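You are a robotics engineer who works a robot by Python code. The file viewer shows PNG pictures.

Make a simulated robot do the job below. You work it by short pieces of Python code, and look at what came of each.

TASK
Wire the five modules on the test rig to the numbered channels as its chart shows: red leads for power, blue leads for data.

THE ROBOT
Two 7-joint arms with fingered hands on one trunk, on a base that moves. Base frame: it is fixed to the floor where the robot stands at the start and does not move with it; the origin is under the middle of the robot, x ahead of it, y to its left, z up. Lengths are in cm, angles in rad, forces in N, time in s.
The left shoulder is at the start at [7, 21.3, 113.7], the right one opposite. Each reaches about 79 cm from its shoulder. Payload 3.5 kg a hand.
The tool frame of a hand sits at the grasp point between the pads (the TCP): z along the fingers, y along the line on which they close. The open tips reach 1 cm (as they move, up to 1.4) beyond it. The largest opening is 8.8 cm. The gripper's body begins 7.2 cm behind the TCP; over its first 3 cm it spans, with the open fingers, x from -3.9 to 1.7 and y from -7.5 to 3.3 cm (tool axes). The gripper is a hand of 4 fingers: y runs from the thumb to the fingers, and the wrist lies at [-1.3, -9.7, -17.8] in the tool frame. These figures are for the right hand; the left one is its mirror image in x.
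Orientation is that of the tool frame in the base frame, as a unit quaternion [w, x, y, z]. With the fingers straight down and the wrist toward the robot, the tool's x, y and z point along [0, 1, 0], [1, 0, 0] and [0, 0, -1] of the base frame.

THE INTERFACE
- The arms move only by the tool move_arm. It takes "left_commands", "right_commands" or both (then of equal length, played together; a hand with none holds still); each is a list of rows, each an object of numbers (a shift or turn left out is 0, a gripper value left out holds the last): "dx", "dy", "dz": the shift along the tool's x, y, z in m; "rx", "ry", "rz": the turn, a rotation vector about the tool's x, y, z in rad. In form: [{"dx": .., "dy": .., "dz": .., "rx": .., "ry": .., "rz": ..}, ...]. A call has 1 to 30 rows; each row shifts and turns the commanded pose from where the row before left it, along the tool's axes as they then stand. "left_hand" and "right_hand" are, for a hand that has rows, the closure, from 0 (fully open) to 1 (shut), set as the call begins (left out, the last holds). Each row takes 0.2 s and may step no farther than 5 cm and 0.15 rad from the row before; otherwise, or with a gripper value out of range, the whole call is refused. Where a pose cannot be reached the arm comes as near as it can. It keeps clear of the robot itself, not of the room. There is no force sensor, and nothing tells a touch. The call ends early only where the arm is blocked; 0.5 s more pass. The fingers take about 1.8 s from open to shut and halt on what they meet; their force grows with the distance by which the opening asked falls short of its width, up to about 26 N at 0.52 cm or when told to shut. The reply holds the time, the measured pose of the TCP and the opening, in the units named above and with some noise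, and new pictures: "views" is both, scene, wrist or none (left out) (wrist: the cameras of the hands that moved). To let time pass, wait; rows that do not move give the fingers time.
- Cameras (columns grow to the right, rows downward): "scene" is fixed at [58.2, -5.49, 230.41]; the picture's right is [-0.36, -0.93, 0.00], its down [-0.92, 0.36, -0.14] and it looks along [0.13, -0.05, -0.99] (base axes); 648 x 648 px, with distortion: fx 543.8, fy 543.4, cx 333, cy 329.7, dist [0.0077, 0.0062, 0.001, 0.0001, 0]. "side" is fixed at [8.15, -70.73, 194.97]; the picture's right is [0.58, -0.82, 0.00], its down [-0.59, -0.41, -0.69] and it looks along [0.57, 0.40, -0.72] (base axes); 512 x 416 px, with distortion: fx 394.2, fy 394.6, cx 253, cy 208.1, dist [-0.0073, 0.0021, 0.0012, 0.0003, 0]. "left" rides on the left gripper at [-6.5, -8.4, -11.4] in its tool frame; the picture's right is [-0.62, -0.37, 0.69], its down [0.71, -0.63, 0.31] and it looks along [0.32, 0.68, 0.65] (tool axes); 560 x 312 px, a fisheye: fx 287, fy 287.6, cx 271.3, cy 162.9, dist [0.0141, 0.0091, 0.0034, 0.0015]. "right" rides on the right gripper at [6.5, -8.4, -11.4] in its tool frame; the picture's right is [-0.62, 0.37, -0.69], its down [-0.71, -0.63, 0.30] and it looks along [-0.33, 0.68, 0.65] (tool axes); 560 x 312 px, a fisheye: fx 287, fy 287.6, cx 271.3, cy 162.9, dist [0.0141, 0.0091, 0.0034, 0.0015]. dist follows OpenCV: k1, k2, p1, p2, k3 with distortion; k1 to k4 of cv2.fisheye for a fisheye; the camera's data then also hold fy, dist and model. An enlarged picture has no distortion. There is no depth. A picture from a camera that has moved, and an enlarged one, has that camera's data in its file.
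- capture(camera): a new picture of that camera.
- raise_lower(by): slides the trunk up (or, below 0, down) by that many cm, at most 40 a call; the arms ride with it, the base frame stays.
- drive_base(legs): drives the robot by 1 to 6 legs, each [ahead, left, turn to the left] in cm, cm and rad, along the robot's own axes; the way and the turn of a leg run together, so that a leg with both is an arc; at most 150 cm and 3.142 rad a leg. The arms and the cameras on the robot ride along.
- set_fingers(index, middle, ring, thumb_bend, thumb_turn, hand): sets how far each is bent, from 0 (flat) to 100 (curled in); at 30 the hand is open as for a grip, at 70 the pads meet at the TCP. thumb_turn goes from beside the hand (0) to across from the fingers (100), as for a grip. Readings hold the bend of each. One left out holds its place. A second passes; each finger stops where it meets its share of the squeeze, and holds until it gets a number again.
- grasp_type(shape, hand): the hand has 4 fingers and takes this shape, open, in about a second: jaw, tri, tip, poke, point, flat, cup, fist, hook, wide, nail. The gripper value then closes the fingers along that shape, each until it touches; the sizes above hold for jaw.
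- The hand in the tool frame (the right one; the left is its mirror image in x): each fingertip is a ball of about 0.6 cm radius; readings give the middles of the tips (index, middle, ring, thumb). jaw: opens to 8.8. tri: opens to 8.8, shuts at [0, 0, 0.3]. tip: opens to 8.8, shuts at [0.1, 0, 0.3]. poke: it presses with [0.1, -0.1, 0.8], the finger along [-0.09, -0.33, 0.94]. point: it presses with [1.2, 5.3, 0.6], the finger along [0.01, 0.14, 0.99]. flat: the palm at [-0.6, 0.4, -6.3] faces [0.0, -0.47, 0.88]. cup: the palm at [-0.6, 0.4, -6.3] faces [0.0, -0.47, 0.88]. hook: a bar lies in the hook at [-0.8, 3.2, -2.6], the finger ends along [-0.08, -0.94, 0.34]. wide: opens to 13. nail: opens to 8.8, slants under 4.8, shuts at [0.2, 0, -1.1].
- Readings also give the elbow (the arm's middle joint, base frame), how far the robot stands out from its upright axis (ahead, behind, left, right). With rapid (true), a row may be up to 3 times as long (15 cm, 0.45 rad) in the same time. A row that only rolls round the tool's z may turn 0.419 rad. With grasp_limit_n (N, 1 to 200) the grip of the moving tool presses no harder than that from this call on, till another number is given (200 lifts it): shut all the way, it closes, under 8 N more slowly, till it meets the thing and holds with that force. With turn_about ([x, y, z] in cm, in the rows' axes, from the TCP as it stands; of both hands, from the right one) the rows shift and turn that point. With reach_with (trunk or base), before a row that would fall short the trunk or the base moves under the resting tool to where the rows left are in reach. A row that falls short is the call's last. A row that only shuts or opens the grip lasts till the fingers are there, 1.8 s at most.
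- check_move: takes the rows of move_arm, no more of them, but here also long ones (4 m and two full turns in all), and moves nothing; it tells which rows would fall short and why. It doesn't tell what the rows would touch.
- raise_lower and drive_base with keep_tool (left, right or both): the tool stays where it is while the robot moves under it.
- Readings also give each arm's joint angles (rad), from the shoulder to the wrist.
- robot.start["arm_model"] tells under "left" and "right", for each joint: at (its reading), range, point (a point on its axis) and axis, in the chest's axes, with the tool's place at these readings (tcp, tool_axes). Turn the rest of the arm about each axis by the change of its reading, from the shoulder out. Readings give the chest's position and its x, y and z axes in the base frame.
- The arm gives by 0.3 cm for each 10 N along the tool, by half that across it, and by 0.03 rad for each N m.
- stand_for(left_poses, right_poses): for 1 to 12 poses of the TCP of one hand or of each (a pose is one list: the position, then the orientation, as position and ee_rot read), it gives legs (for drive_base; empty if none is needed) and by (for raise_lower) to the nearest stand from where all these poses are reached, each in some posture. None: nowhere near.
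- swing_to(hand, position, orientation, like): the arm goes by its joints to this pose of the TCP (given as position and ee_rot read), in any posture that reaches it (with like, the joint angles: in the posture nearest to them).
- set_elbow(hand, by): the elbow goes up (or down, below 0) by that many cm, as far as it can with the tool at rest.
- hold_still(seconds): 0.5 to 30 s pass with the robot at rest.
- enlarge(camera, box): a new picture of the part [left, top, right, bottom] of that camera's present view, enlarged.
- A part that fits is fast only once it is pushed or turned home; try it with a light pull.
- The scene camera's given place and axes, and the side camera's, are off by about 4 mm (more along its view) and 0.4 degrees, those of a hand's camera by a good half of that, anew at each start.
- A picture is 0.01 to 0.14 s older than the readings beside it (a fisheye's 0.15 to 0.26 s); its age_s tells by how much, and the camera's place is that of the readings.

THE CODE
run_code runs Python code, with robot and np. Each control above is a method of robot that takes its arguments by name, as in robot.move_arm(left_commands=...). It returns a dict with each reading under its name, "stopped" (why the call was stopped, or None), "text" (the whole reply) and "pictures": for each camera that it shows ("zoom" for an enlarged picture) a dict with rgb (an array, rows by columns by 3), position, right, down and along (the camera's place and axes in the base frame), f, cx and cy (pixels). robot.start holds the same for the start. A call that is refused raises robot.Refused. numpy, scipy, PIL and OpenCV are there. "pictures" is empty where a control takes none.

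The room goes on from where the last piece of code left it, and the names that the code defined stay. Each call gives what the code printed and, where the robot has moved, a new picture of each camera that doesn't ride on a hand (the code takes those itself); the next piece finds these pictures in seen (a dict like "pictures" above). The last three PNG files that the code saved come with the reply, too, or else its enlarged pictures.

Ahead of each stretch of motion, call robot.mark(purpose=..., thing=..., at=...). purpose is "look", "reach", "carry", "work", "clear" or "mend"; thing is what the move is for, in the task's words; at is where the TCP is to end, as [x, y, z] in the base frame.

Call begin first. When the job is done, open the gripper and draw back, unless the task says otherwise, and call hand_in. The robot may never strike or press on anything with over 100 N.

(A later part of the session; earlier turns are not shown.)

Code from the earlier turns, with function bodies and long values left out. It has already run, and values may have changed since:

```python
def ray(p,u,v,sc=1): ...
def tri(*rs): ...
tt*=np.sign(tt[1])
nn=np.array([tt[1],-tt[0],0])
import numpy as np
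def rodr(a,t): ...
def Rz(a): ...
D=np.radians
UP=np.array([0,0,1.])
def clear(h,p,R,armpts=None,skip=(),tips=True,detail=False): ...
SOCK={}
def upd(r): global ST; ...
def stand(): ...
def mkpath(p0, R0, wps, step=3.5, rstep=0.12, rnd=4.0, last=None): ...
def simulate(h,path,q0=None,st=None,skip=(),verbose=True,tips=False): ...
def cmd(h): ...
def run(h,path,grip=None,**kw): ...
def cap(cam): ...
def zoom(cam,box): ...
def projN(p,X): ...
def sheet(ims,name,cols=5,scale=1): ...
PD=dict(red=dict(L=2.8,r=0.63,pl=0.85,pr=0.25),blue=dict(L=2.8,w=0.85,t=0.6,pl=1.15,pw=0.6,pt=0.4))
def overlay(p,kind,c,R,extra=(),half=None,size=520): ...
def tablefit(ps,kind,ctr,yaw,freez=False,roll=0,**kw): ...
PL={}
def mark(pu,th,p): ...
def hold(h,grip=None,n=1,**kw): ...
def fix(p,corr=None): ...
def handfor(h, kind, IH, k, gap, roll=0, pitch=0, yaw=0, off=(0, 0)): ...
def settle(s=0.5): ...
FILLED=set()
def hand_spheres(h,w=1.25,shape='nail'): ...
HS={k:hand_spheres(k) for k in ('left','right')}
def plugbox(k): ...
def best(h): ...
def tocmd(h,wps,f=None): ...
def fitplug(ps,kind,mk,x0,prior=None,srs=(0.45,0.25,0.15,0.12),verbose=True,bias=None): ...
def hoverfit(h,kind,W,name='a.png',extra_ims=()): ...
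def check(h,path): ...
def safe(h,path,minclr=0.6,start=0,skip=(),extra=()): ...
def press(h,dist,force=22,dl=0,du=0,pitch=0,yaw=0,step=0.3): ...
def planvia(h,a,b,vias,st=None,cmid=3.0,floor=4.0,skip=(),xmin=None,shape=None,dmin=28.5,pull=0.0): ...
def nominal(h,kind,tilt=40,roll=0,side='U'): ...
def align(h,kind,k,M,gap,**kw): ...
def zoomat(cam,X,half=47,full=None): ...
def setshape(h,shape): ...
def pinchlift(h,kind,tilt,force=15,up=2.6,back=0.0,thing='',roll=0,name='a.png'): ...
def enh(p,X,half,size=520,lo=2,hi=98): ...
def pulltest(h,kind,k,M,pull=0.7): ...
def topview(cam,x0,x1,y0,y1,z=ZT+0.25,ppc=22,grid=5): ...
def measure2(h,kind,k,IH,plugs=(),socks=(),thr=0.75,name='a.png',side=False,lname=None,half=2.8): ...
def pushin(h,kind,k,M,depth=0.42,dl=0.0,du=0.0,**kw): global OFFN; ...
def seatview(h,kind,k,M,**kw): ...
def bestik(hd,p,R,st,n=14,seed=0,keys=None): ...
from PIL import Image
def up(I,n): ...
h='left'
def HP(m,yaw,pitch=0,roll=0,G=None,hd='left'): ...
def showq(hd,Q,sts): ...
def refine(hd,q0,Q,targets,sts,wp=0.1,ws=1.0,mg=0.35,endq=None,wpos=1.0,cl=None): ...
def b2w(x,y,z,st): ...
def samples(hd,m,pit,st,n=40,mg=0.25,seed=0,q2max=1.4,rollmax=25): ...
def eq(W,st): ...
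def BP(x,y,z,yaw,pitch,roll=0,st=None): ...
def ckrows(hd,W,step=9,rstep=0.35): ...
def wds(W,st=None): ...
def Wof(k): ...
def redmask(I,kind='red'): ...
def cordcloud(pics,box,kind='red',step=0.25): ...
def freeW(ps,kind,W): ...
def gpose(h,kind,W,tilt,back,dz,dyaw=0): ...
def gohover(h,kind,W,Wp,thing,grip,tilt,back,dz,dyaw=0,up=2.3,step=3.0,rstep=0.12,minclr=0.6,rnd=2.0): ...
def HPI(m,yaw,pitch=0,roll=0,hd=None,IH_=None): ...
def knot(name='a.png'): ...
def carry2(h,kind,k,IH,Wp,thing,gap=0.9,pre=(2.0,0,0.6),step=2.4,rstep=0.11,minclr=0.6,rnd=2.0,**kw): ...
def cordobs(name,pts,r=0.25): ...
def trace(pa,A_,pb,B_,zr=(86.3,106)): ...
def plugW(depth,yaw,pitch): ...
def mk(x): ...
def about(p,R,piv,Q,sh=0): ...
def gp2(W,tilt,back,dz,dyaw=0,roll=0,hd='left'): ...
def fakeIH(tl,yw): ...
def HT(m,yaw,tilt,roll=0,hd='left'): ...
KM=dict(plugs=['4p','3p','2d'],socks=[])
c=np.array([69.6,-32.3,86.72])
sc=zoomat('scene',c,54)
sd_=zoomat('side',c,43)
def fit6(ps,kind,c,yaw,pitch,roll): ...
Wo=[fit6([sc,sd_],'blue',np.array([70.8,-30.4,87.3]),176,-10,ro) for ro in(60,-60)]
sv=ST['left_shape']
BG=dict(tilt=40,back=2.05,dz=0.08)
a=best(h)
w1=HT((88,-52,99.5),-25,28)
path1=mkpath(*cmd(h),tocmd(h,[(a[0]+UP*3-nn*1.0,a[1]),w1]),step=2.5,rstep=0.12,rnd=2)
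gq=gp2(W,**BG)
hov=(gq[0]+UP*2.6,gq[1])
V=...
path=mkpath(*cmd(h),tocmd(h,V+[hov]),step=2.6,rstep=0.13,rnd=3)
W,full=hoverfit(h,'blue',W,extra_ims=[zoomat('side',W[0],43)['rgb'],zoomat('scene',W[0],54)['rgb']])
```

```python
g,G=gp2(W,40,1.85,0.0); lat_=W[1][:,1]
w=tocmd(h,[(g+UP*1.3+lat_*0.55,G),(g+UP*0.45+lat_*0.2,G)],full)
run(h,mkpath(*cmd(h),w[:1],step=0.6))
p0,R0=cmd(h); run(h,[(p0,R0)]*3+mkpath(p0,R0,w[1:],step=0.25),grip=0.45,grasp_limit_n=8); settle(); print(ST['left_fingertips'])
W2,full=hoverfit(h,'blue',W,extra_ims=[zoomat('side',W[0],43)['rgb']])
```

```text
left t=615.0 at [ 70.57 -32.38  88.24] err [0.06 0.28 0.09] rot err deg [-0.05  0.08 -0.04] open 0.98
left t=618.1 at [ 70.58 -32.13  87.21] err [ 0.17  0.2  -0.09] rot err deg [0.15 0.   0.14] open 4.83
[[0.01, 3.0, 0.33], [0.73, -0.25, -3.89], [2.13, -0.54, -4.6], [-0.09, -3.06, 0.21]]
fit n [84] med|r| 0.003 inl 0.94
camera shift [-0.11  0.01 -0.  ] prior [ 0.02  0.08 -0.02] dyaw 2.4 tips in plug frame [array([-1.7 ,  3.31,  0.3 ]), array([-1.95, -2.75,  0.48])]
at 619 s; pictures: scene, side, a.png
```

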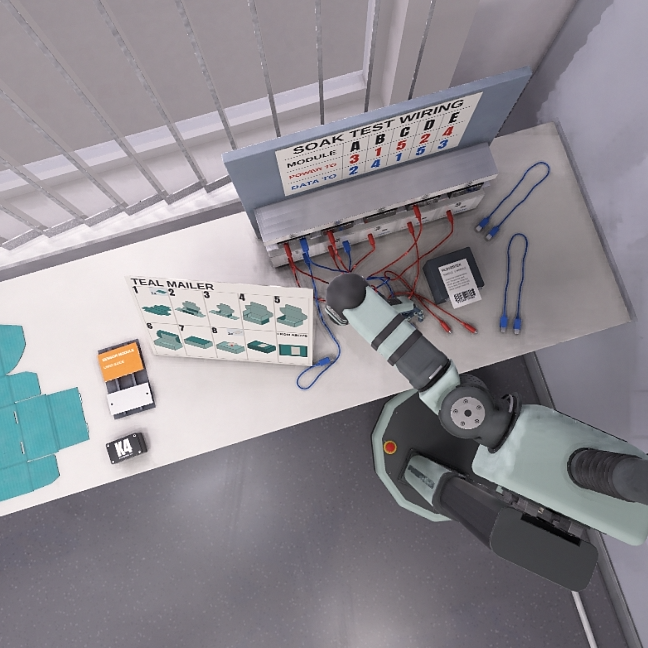

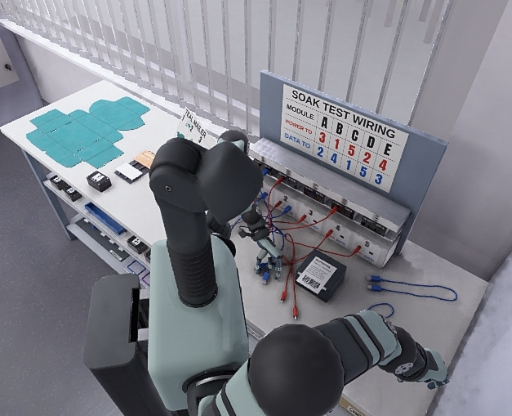

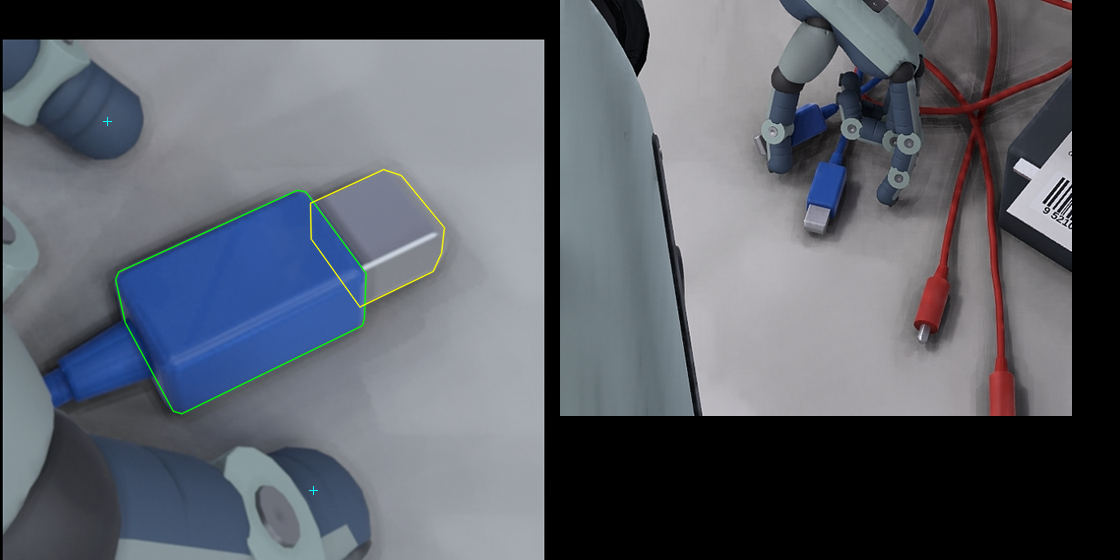

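```python
W=W2; g,G=gp2(W,41,2.15,0.09)
run(h,mkpath(*cmd(h),tocmd(h,[(g,G)],full),step=0.2,rstep=0.02),grip=0.745,grasp_limit_n=5)
IH=pinchlift(h,'blue',41,force=16,up=2.6,thing='blue lead to channel 4')
```

```text
left t=620.2 at [ 70.62 -31.77  87.11] err [-0.    0.15  0.1 ] rot err deg [ 0.1  -0.26 -0.3 ] open 2.42
open 1.48 tips [0.01, 1.06, 0.36] [0.0, -1.36, 0.14] None
left t=622.9 at [ 70.56 -31.64  89.39] err [-0.06  0.28 -0.22] rot err deg [-0.03 -0.39 -0.36] open 1.26
fit n [65] med|r| 0.007 inl 0.98
in hand: pinch at [-2.05 -0.    0.13] tilt 38.9 yaw -1.1 roll 0.1 bias -0.001
at 624 s; pictures: scene, side, a.png
```

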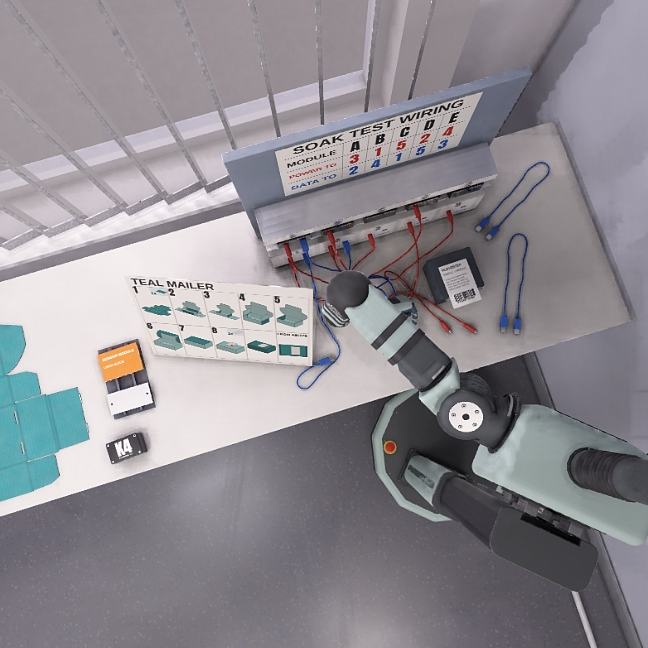

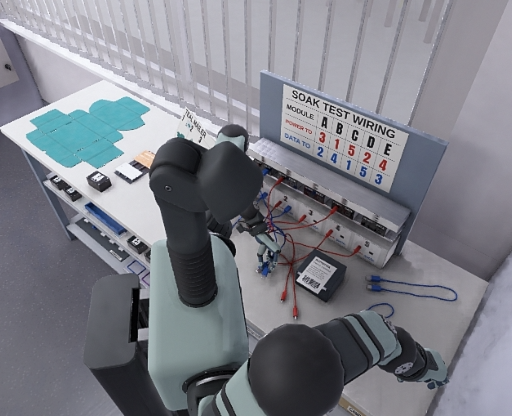

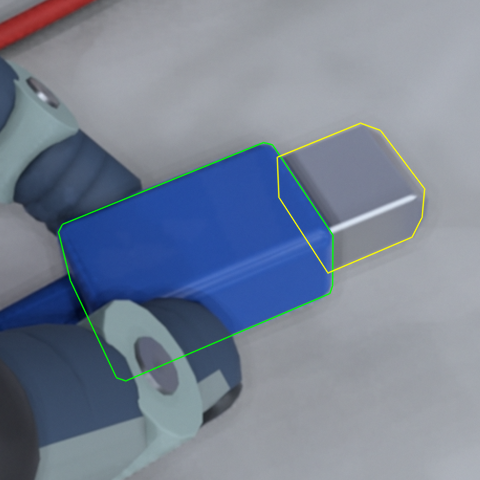

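```python
k='4d'
carry2(h,'blue',k,IH,[HPI((73,-36,94.5),-150,8),HPI((78,-41.5,98),-122,14),HPI((84.5,-46,98),-80,14),HPI((88.6,-46.5,96),-38,8)],'blue lead to channel 4',step=2.2,rstep=0.12,pre=(0.3,0,2.0),gap=0.9,rnd=2,minclr=0.3)
KM=dict(plugs=['4p','3p','2d'],socks=['4d','3d'])
M=measure2(h,'blue',k,IH,**KM); knot('b.png')
```

```text
seated clr {'table': 4.5, 'rig': 1.4, 'printer': 1.9, 'label': 3.5, 'rigtop': 3.8, 'mod3': 5.6, 'mod4': 3.3, 'plug4p': 0.6, 'plugDp': 5.0, 'cordR2_0': 4.5, 'cordR2_1': 4.6, 'cordR2_2': 5.2, 'plug5p': 3.1, 'cordR3_0': 2.8, 'cordR3_1': 1.7, 'cordR3_2': 3.5, 'cordR5_0': 1.4, 'cordR5_1': 4.2}
left 27 rows; worst clr (0.46, 'printer', 26) min margin 0.05 max err 1.60 q [ 0.49  0.7   2.33  1.58 -0.17  1.96 -0.32] elbow [ 70.87 -25.25 107.81]
left hand would fall short: row 25 (row 25: joint 6 at its end (1 is at the shoulder); short by 0.7 cm and 0.105 rad; another posture of the arm reaches the last pose; with reach_with the robot looks for a place from which the rows are in reach)
Traceback (most recent call last):
  File "code277", line 3, in <module>
    carry2(h,'blue',k,IH,[HPI((73,-36,94.5),-150,8),HPI((78,-41.5,98),-122,14),HPI((84.5,-46,98),-80,14),HPI((88.6,-46.5,96),-38,8)],'blue lead to channel 4',step=2.2,rstep=0.12,pre=(0.3,0,2.0),gap=0.9,rnd=2,minclr=0.3)
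    ~~~~~~^^^^^^^^^^^^^^^^^^^^^^^^^^^^^^^^^^^^^^^^^^^^^^^^^^^^^^^^^^^^^^^^^^^^^^^^^^^^^^^^^^^^^^^^^^^^^^^^^^^^^^^^^^^^^^^^^^^^^^^^^^^^^^^^^^^^^^^^^^^^^^^^^^^^^^^^^^^^^^^^^^^^^^^^^^^^^^^^^^^^^^^^^^^^^^^^^^^^^^^^^^^^^^^^^
  File "code233", line 6, in carry2
    safe(h,path,minclr=minclr,extra=[(path[-1][0]+nn*(gap+PD[kind]['pl']+0.8),path[-1][1])])
    ~~~~^^^^^^^^^^^^^^^^^^^^^^^^^^^^^^^^^^^^^^^^^^^^^^^^^^^^^^^^^^^^^^^^^^^^^^^^^^^^^^^^^^^^
  File "code59", line 7, in safe
    if 'every row' not in t or worst[0]<minclr: raise RuntimeError('not run')
                                                ^^^^^^^^^^^^^^^^^^^^^^^^^^^^^
RuntimeError: not run
at 624 s; pictures: scene, side
```

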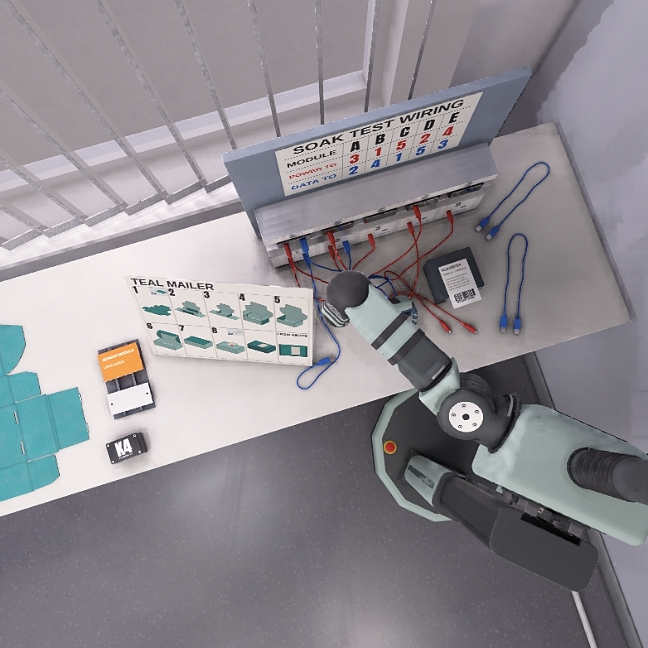

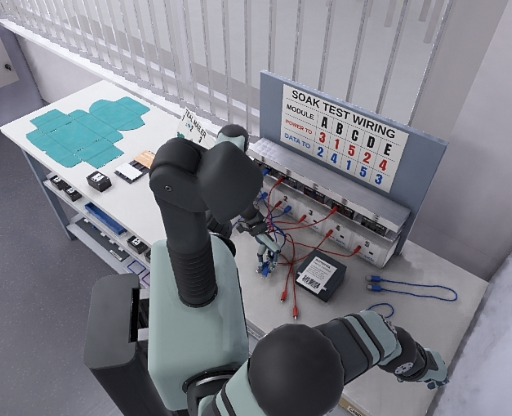

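```python
t=handfor(h,'blue',IH,k,0.9); b=(t[0]-nn*0.3+UP*2.0,t[1])
for pt in (6,0,-6):
    Wp=[HPI((73,-35.5,94),-150,pt*0.5),HPI((78,-40,97.5),-122,pt),HPI((84.5,-45.5,98),-80,pt),HPI((88.6,-46.5,96),-38,pt*0.5)]
    path=mkpath(*cmd(h),tocmd(h,Wp+[b,t]),step=2.2,rstep=0.12,rnd=2); print(pt,min(wds(path))); simulate(h,path); print(check(h,path+[(path[-1][0]+nn*3,path[-1][1])]))
```

```text
6 30.0
left 27 rows; worst clr (0.46, 'printer', 26) min margin 0.09 max err 0.00 q [ 1.71  0.    0.14  1.43  1.07 -0.19  2.29] elbow [ 69.72 -49.58 129.19]
every row is in reach
0 29.0
left 27 rows; worst clr (0.46, 'printer', 26) min margin 0.22 max err 0.00 q [ 1.71  0.    0.14  1.43  1.07 -0.19  2.29] elbow [ 69.72 -49.58 129.19]
every row is in reach
-6 29.0
left 27 rows; worst clr (0.46, 'printer', 26) min margin 0.21 max err 0.00 q [ 1.71  0.    0.14  1.43  1.07 -0.19  2.29] elbow [ 69.72 -49.58 129.19]
every row is in reach
at 624 s; pictures: scene, side
```

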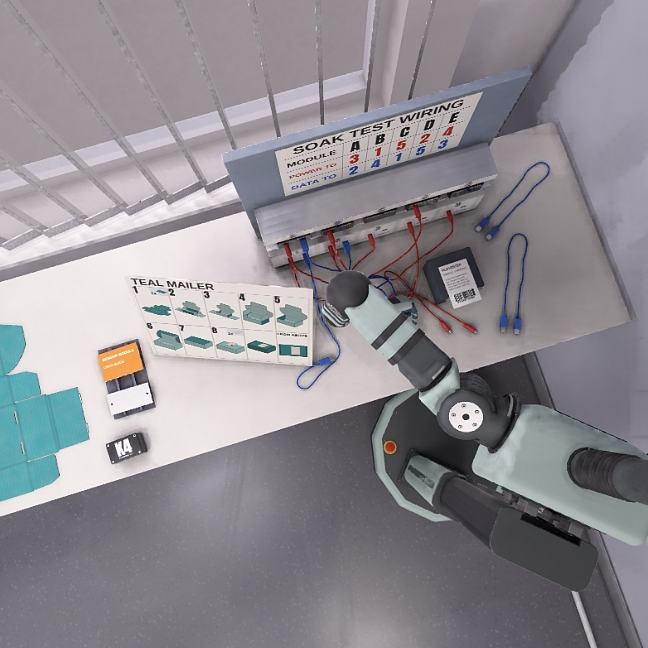

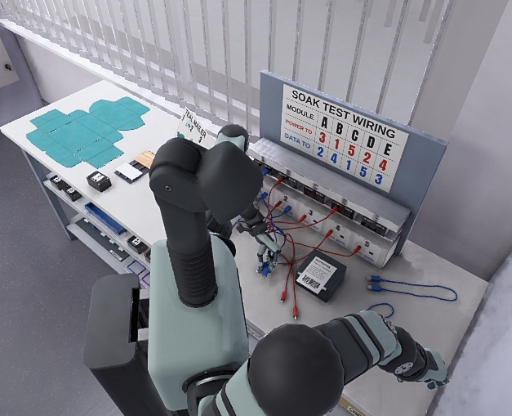

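```python
carry2(h,'blue',k,IH,[HPI((73,-35.5,94),-150,1),HPI((78,-40,97.5),-122,2),HPI((84.5,-45.5,98),-80,2),HPI((88.6,-46.5,96),-38,0)],'blue lead to channel 4',step=2.2,rstep=0.12,pre=(0.2,0,2.0),gap=0.9,rnd=2,minclr=0.6,pitch=4)
KM=dict(plugs=['4p','3p','2d'],socks=['4d','3d']); print(ST['left_joint angles'],ST['left_elbow'])
M=measure2(h,'blue',k,IH,**KM); knot('b.png')
```

```text
seated clr {'table': 4.7, 'rig': 1.4, 'printer': 2.6, 'label': 4.5, 'rigtop': 2.8, 'mod3': 5.0, 'mod4': 2.3, 'plug4p': 0.7, 'plugDp': 4.4, 'cordR2_0': 4.2, 'cordR2_1': 4.3, 'cordR2_2': 5.1, 'plug5p': 3.3, 'cordR3_0': 3.1, 'cordR3_1': 2.1, 'cordR3_2': 4.0, 'cordR5_0': 1.6, 'cordR5_1': 4.7}
left 27 rows; worst clr (1.13, 'printer', 26) min margin 0.23 max err 0.00 q [ 1.74  0.02  0.14  1.43  1.04 -0.24  2.22] elbow [ 70.12 -49.11 130.07]
every row is in reach
left t=629.5 at [ 91.1  -45.6   91.88] err [-0.21  0.12  0.03] rot err deg [-0.16  0.02  0.07] open 1.2
[1.717, 0.148, 0.333, 1.408, 1.222, -0.112, 2.133] [72.09, -46.62, 129.55]
loc2 [('4p', 60, 0.029), ('3p', 59, 0.039), ('2d', 63, 0.012), ('4d', array([0.01, 0.01])), ('3d', array([0.01, 0.01]))] shift [ 0.03 -0.02  0.09] rot [-0.01 -0.    0.03]
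wrist tip vs 4d : depth -0.95 left -0.09 up 0.14 | yaw -0.5 pitch -6.2 roll -0.4 | face gap 2.24
fit n [64, 63] med|r| 0.009 inl 0.93
in hand: pinch at [-2.05  0.05  0.16] tilt 38.6 yaw -3.6 roll 1.7 bias 0.002
both  tip vs 4d : depth -0.95 left -0.18 up 0.28 | yaw -2.2 pitch -3.8 roll -2.1 | face gap 2.24
at 630 s; pictures: scene, side, a.png, b.png
```

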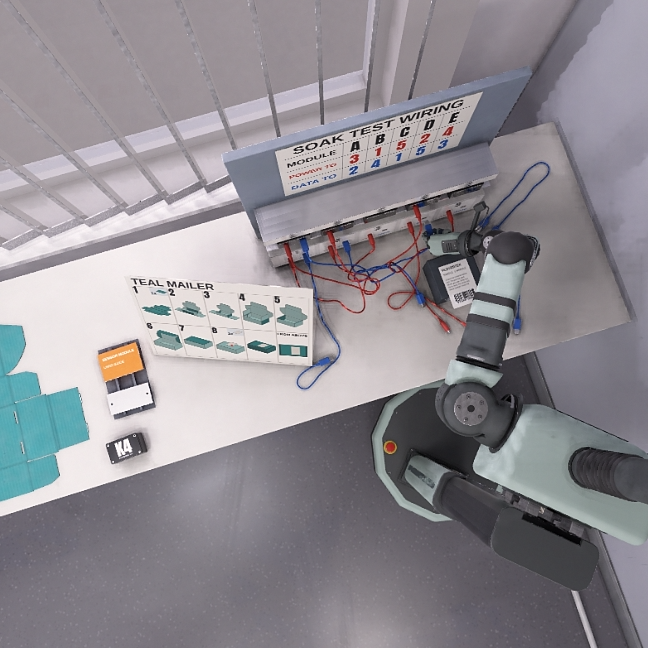

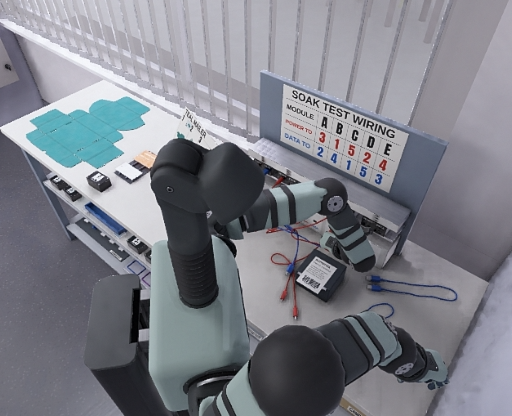

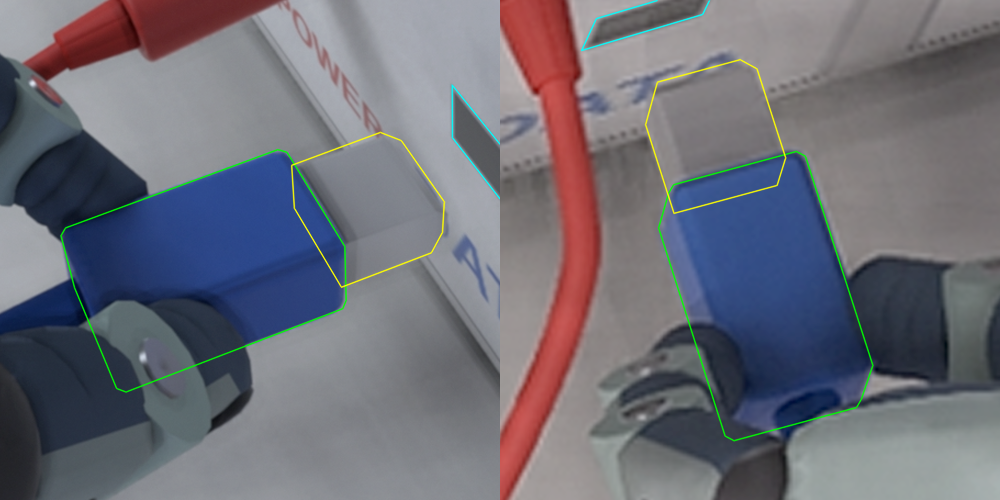

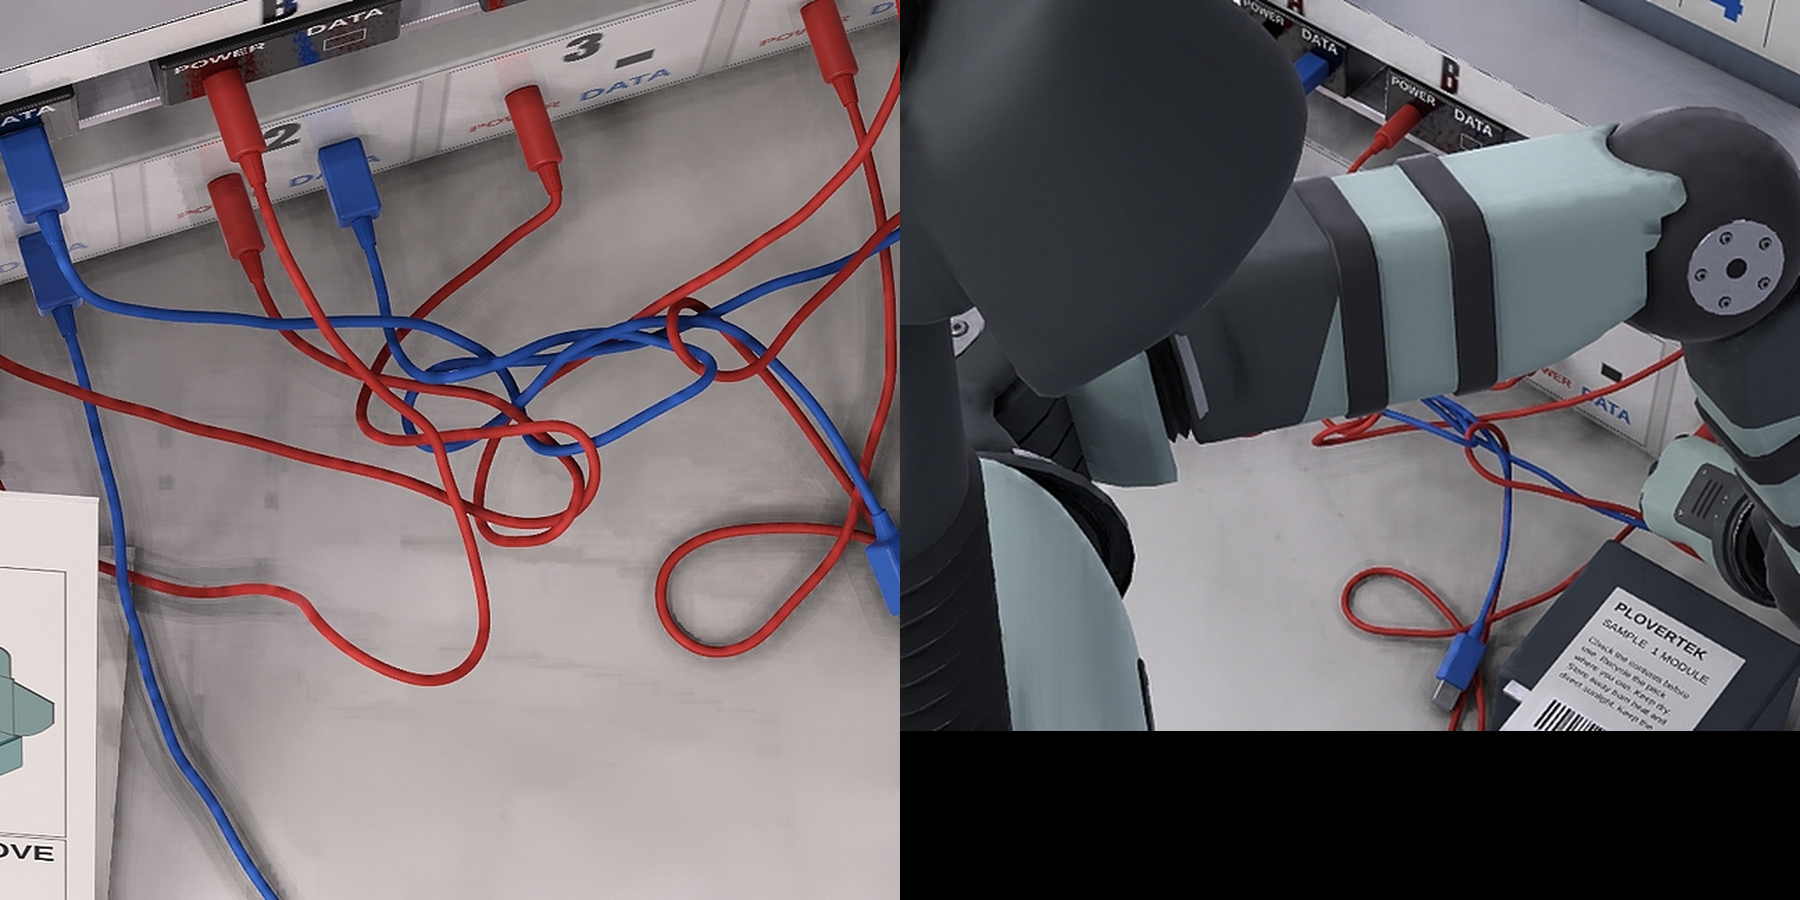

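```python
align(h,'blue',k,M,0.2,pitch=0.5,yaw=-0.5)
M=measure2(h,'blue',k,M['IHb'],**KM)
```

```text
seated clr {'table': 4.5, 'rig': 1.4, 'printer': 2.1, 'label': 3.7, 'rigtop': 3.3, 'mod3': 5.5, 'mod4': 2.8, 'plug4p': 0.6, 'plugDp': 4.9, 'cordR2_0': 4.6, 'cordR2_1': 4.7, 'cordR2_2': 5.4, 'plug5p': 3.0, 'cordR3_0': 2.8, 'cordR3_1': 1.7, 'cordR3_2': 3.7, 'cordR5_0': 1.5, 'cordR5_1': 4.5}
left t=631.3 at [ 91.96 -45.68  91.57] err [-0.07  0.03  0.21] rot err deg [-0.31  0.03 -0.04] open 1.2
loc2 [('4p', 59, 0.024), ('3p', 59, 0.039), ('2d', 62, 0.01), ('4d', array([0.  , 0.02])), ('3d', array([0.01, 0.01]))] shift [-0.05 -0.09 -0.01] rot [-0.12  0.04  0.15]
wrist tip vs 4d : depth -0.10 left 0.11 up -0.10 | yaw 1.3 pitch -3.2 roll 1.5 | face gap 1.39
fit n [64, 69] med|r| 0.011 inl 0.92
in hand: pinch at [-2.05  0.04  0.16] tilt 39.0 yaw -3.4 roll 2.0 bias 0.002
both  tip vs 4d : depth -0.10 left 0.01 up 0.03 | yaw -0.4 pitch -1.2 roll -0.4 | face gap 1.40
at 632 s; pictures: scene, side, a.png
```

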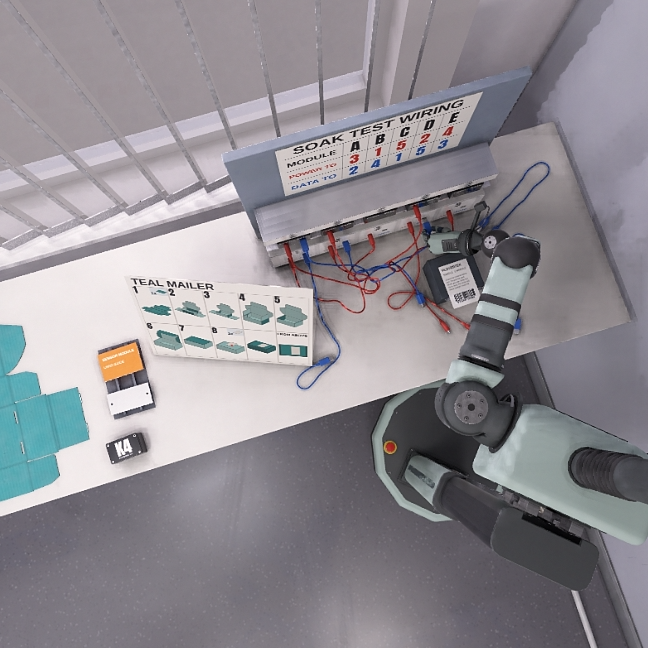

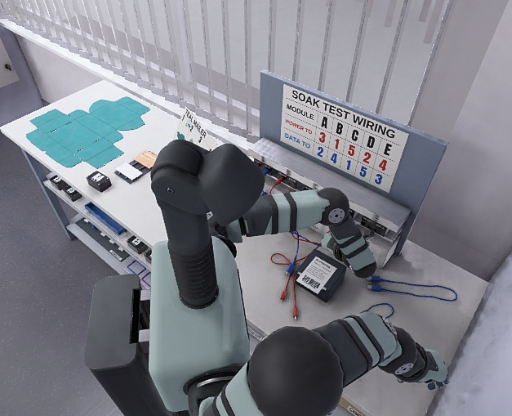

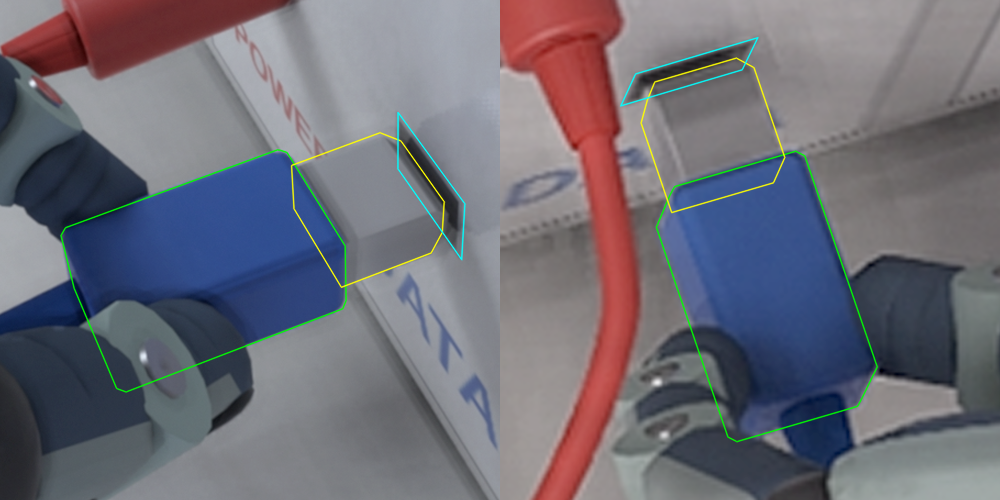

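```python
M=pushin(h,'blue',k,M,0.6,0,0.0,**KM)
```

```text
left t=633.3 at [ 92.58 -45.54  91.48] err [-0.15  0.23  0.15] rot err deg [-0.31  0.03 -0.04] open 1.21
loc2 [('4p', 59, 0.02), ('3p', 59, 0.034), ('2d', 63, 0.012), ('3d', array([0.01, 0.02]))] shift [ 0.03  0.06 -0.  ] rot [-0.13  0.03  0.03]
wrist tip vs 4d : depth 0.38 left 0.12 up -0.04 | yaw -0.0 pitch -2.4 roll 1.6 | face gap 0.92
fit n [64, 65] med|r| 0.010 inl 0.93
in hand: pinch at [-1.96  0.02  0.15] tilt 38.3 yaw -4.7 roll 1.6 bias 0.001
both  tip vs 4d : depth 0.37 left 0.02 up 0.10 | yaw -1.7 pitch -0.4 roll 0.1 | face gap 0.93
load [ 0.14 -0.11 -0.05]
at 634 s; pictures: scene, side, a.png
```

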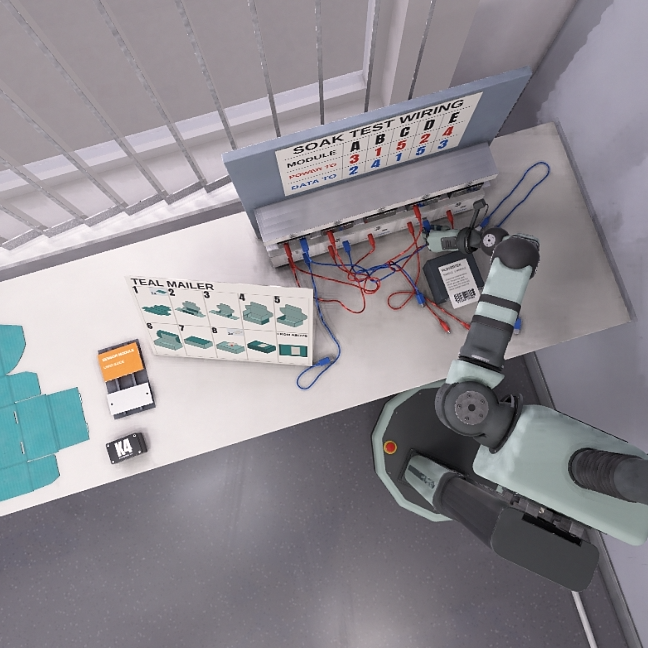

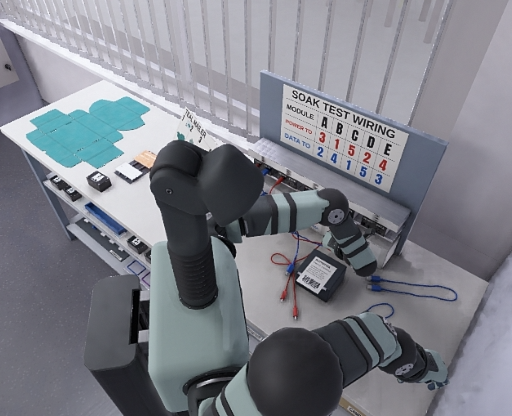

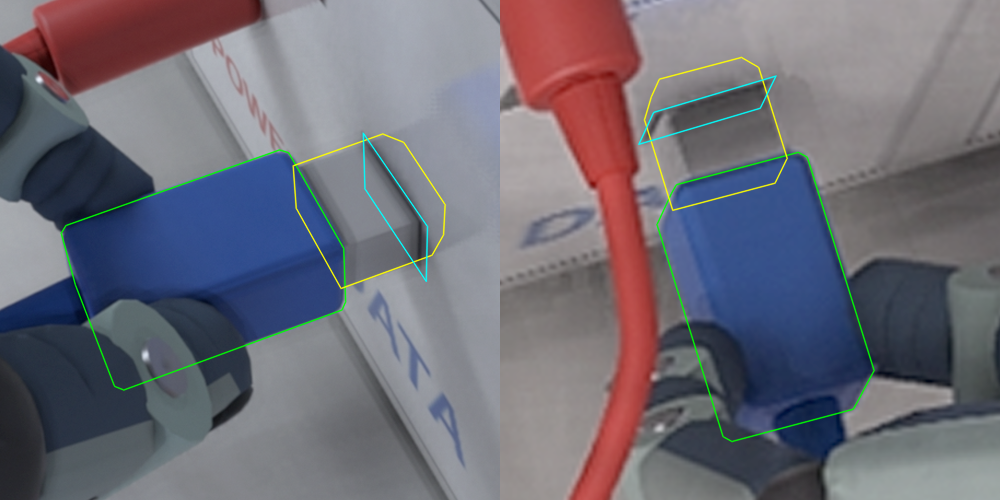

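```python
press(h,0.93+0.58,force=22,dl=-0.22,du=0.0)
KM=dict(plugs=['4p','3p','2d'],socks=['3d'])
M=seatview(h,'blue',k,M,**KM)
```

```text
left t=635.8 at [ 93.54 -45.79  91.6 ] err [-0.67  0.32  0.27] rot err deg [-0.16  0.49  0.26] open 1.13
loc2 [('4p', 42, 0.018), ('3p', 59, 0.035), ('2d', 63, 0.014), ('3d', array([0.02, 0.03]))] shift [0.1  0.1  0.02] rot [-0.05  0.12  0.06]
wrist tip vs 4d : depth 1.25 left 0.05 up -0.02 | yaw 0.2 pitch -2.1 roll 1.7 | face gap 0.05
fit n [64, 56] med|r| 0.010 inl 0.94
in hand: pinch at [-1.8  -0.01  0.2 ] tilt 38.2 yaw -4.2 roll 1.0 bias -0.000
both  tip vs 4d : depth 1.26 left -0.00 up 0.05 | yaw -1.0 pitch -0.6 roll 0.8 | face gap 0.04
load [ 0.6  -0.15 -0.06]
{'table': 4.6, 'rig': 1.2, 'printer': 2.4, 'label': 4.0, 'rigtop': 2.9, 'mod3': 5.3, 'mod4': 2.4, 'plug4p': 0.8, 'plugDp': 4.8, 'cordR2_0': 4.6, 'cordR2_1': 4.7, 'cordR2_2': 5.5, 'plug5p': 3.0, 'cordR3_0': 3.0, 'cordR3_1': 1.9, 'cordR3_2': 4.0, 'cordR5_0': 1.7, 'cordR5_1': 4.7}
at 636 s; pictures: scene, side, a.png
```

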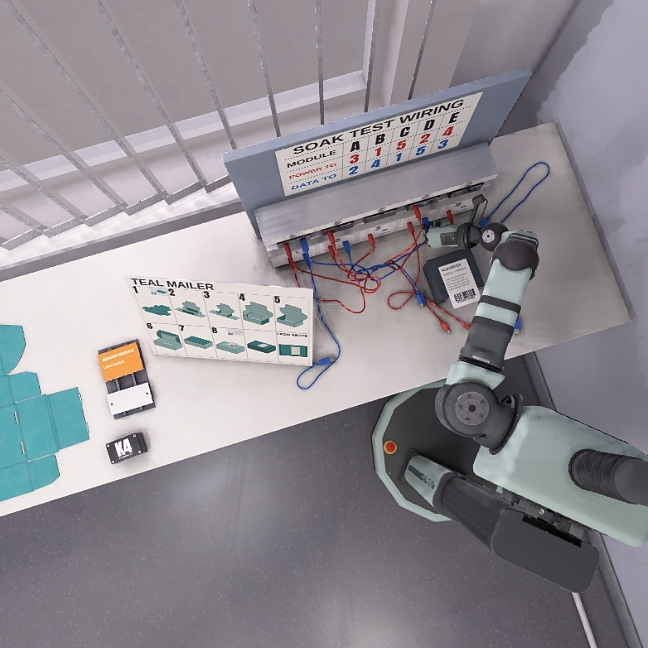

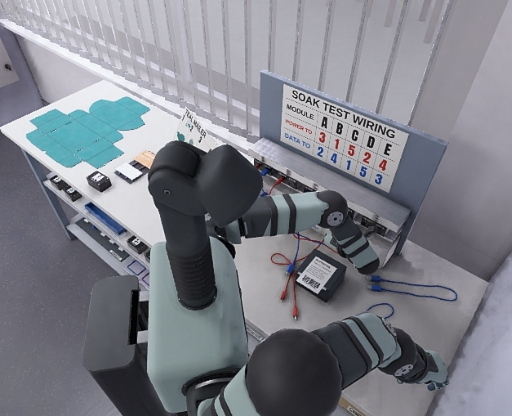

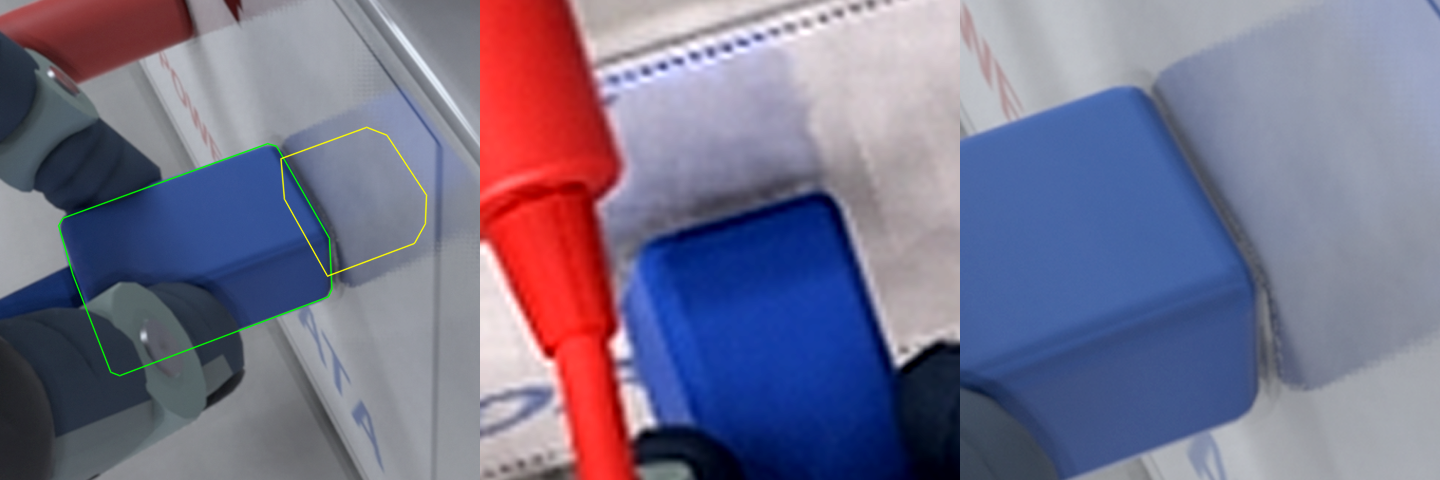

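```python
press(h,0.22,force=24,dl=-0.03,du=0.0)
M=seatview(h,'blue',k,M,**KM)
```

```text
left t=637.2 at [ 93.58 -45.83  91.57] err [-0.85  0.33  0.24] rot err deg [-0.27  0.39  0.22] open 1.13
loc2 [('4p', 42, 0.013), ('3p', 59, 0.033), ('2d', 63, 0.019), ('3d', array([0.01, 0.02]))] shift [0.08 0.02 0.  ] rot [-0.05  0.11  0.08]
wrist tip vs 4d : depth 1.29 left 0.12 up -0.07 | yaw 1.2 pitch -1.5 roll 1.9 | face gap 0.01
fit n [63, 56] med|r| 0.010 inl 0.90
in hand: pinch at [-1.77  0.02  0.15] tilt 37.1 yaw -3.6 roll 1.2 bias -0.003
both  tip vs 4d : depth 1.28 left 0.01 up 0.07 | yaw -0.3 pitch 0.4 roll 0.8 | face gap 0.02
load [ 0.77 -0.18  0.02]
{'table': 4.5, 'rig': 1.1, 'printer': 2.3, 'label': 3.9, 'rigtop': 2.8, 'mod3': 5.3, 'mod4': 2.3, 'plug4p': 0.7, 'plugDp': 4.8, 'cordR2_0': 4.7, 'cordR2_1': 4.8, 'cordR2_2': 5.5, 'plug5p': 3.0, 'cordR3_0': 2.9, 'cordR3_1': 1.9, 'cordR3_2': 4.0, 'cordR5_0': 1.7, 'cordR5_1': 4.7}
at 638 s; pictures: scene, side, a.png
```

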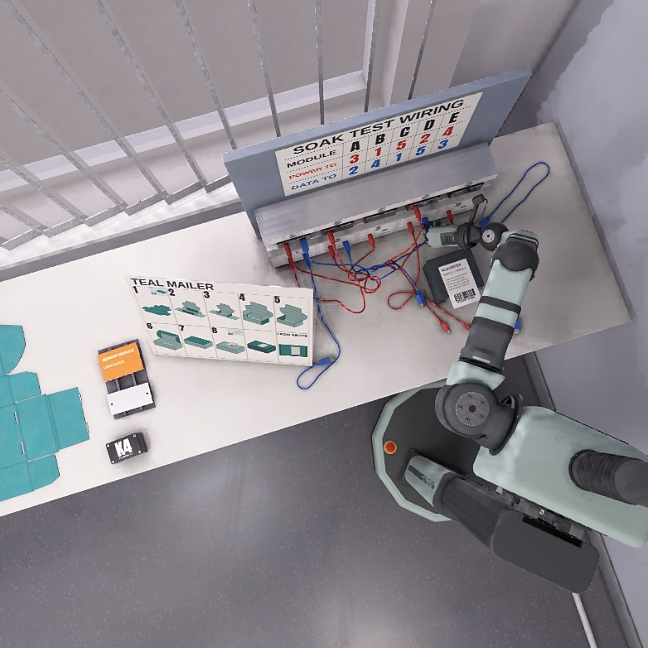

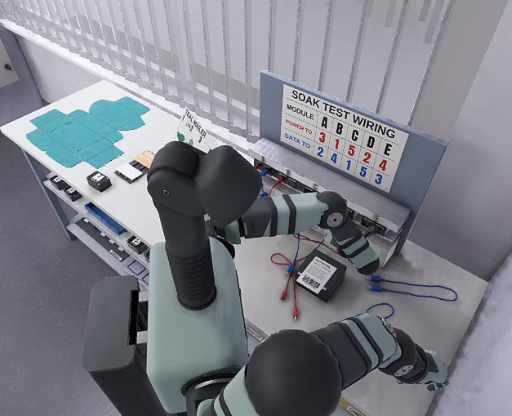

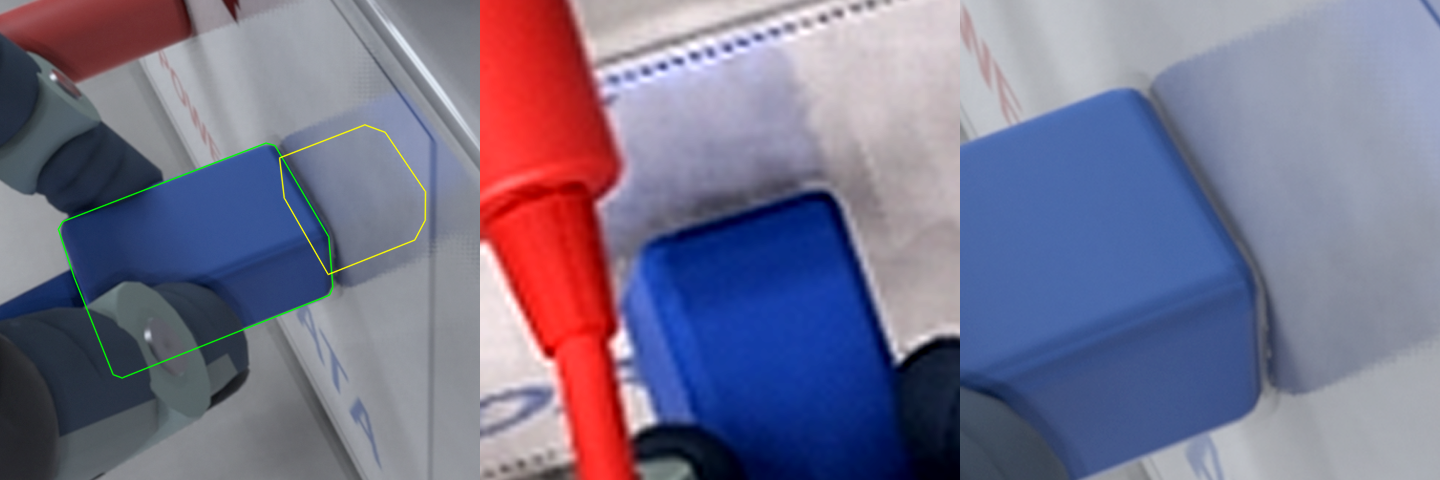

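```python
sheet([enh(zoomat('scene',SOCK[kk],54),SOCK[kk],1.8,480)[0] for kk in('2d','4d')],'b.png',2)
pulltest(h,'blue',k,M,pull=0.7)
```

```text
left t=639.4 at [ 92.96 -45.66  91.5 ] err [-0.02  0.23  0.18] rot err deg [-0.2  -0.08 -0.  ] open 1.29
hand moved [-0.56  0.05 -0.07]
at 640 s; pictures: scene, side, b.png, a.png
```

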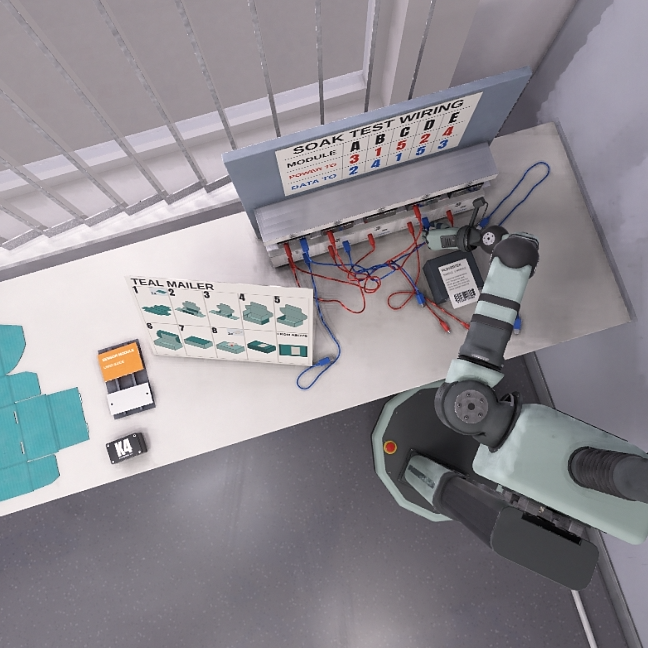

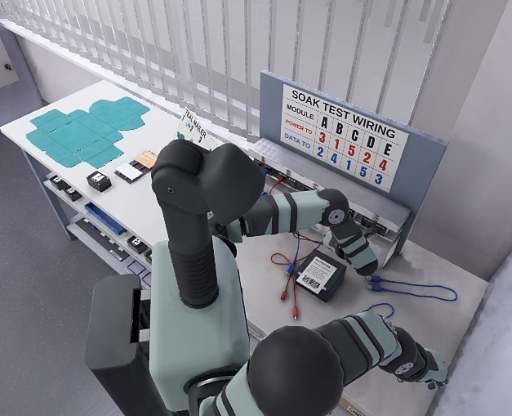

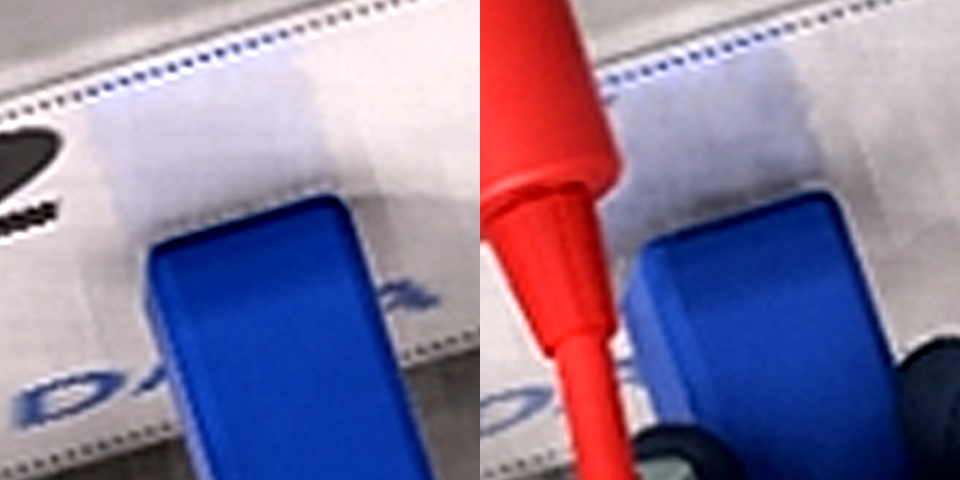

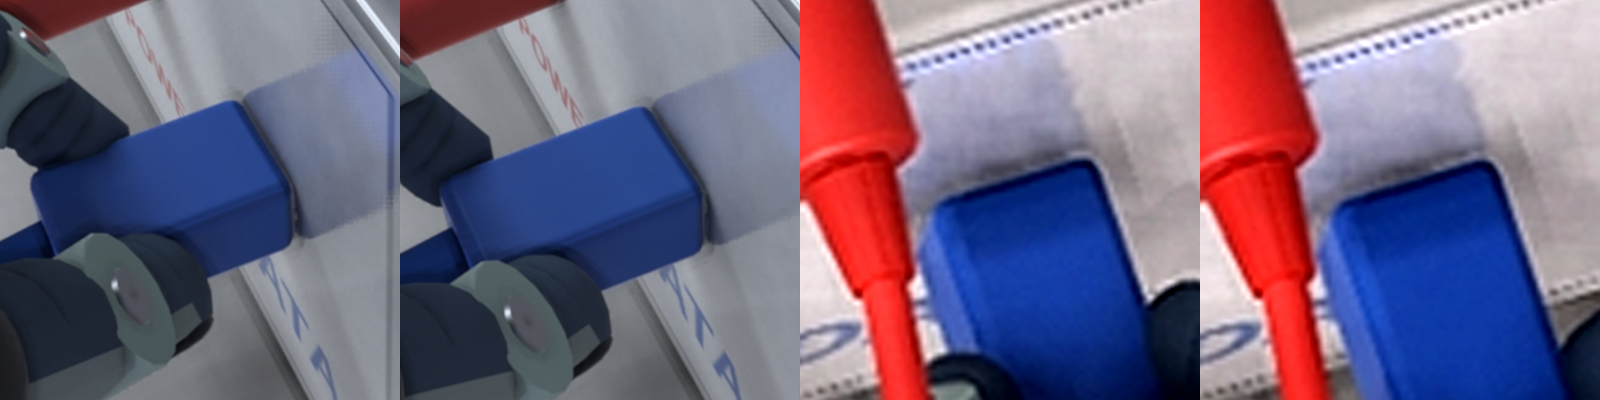

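```python
FILLED.add(k); plugbox(k); p0,R0=cmd(h); mark('clear','blue lead in channel 4',p0+UP*3.2-nn*1.0)
hold(h,0.775,grasp_limit_n=5); run(h,[(p0+UP*1.3-nn*0.3-tt*0.05,R0),(p0+UP*3.2-nn*1.0-tt*0.6,R0)]); settle()
Image.fromarray(topview('scene',55,103,-66,2,ppc=20)).save('b.png'); 
z1=zoom('scene',[365,245,485,345]); z2=zoom('side',[245,215,345,325]); sheet([up(z1['rgb'],1000),up(z2['rgb'],800)],'a.png',2)
```

```text
open 1.85 tips [0.04, 1.6, 0.44] [-0.12, -1.57, 0.26] None
left t=642.4 at [ 91.74 -46.18  94.7 ] err [-0.19  0.23  0.18] rot err deg [-0.42  0.14 -0.08] open 1.86
at 643 s; pictures: scene, side, b.png, a.png
```

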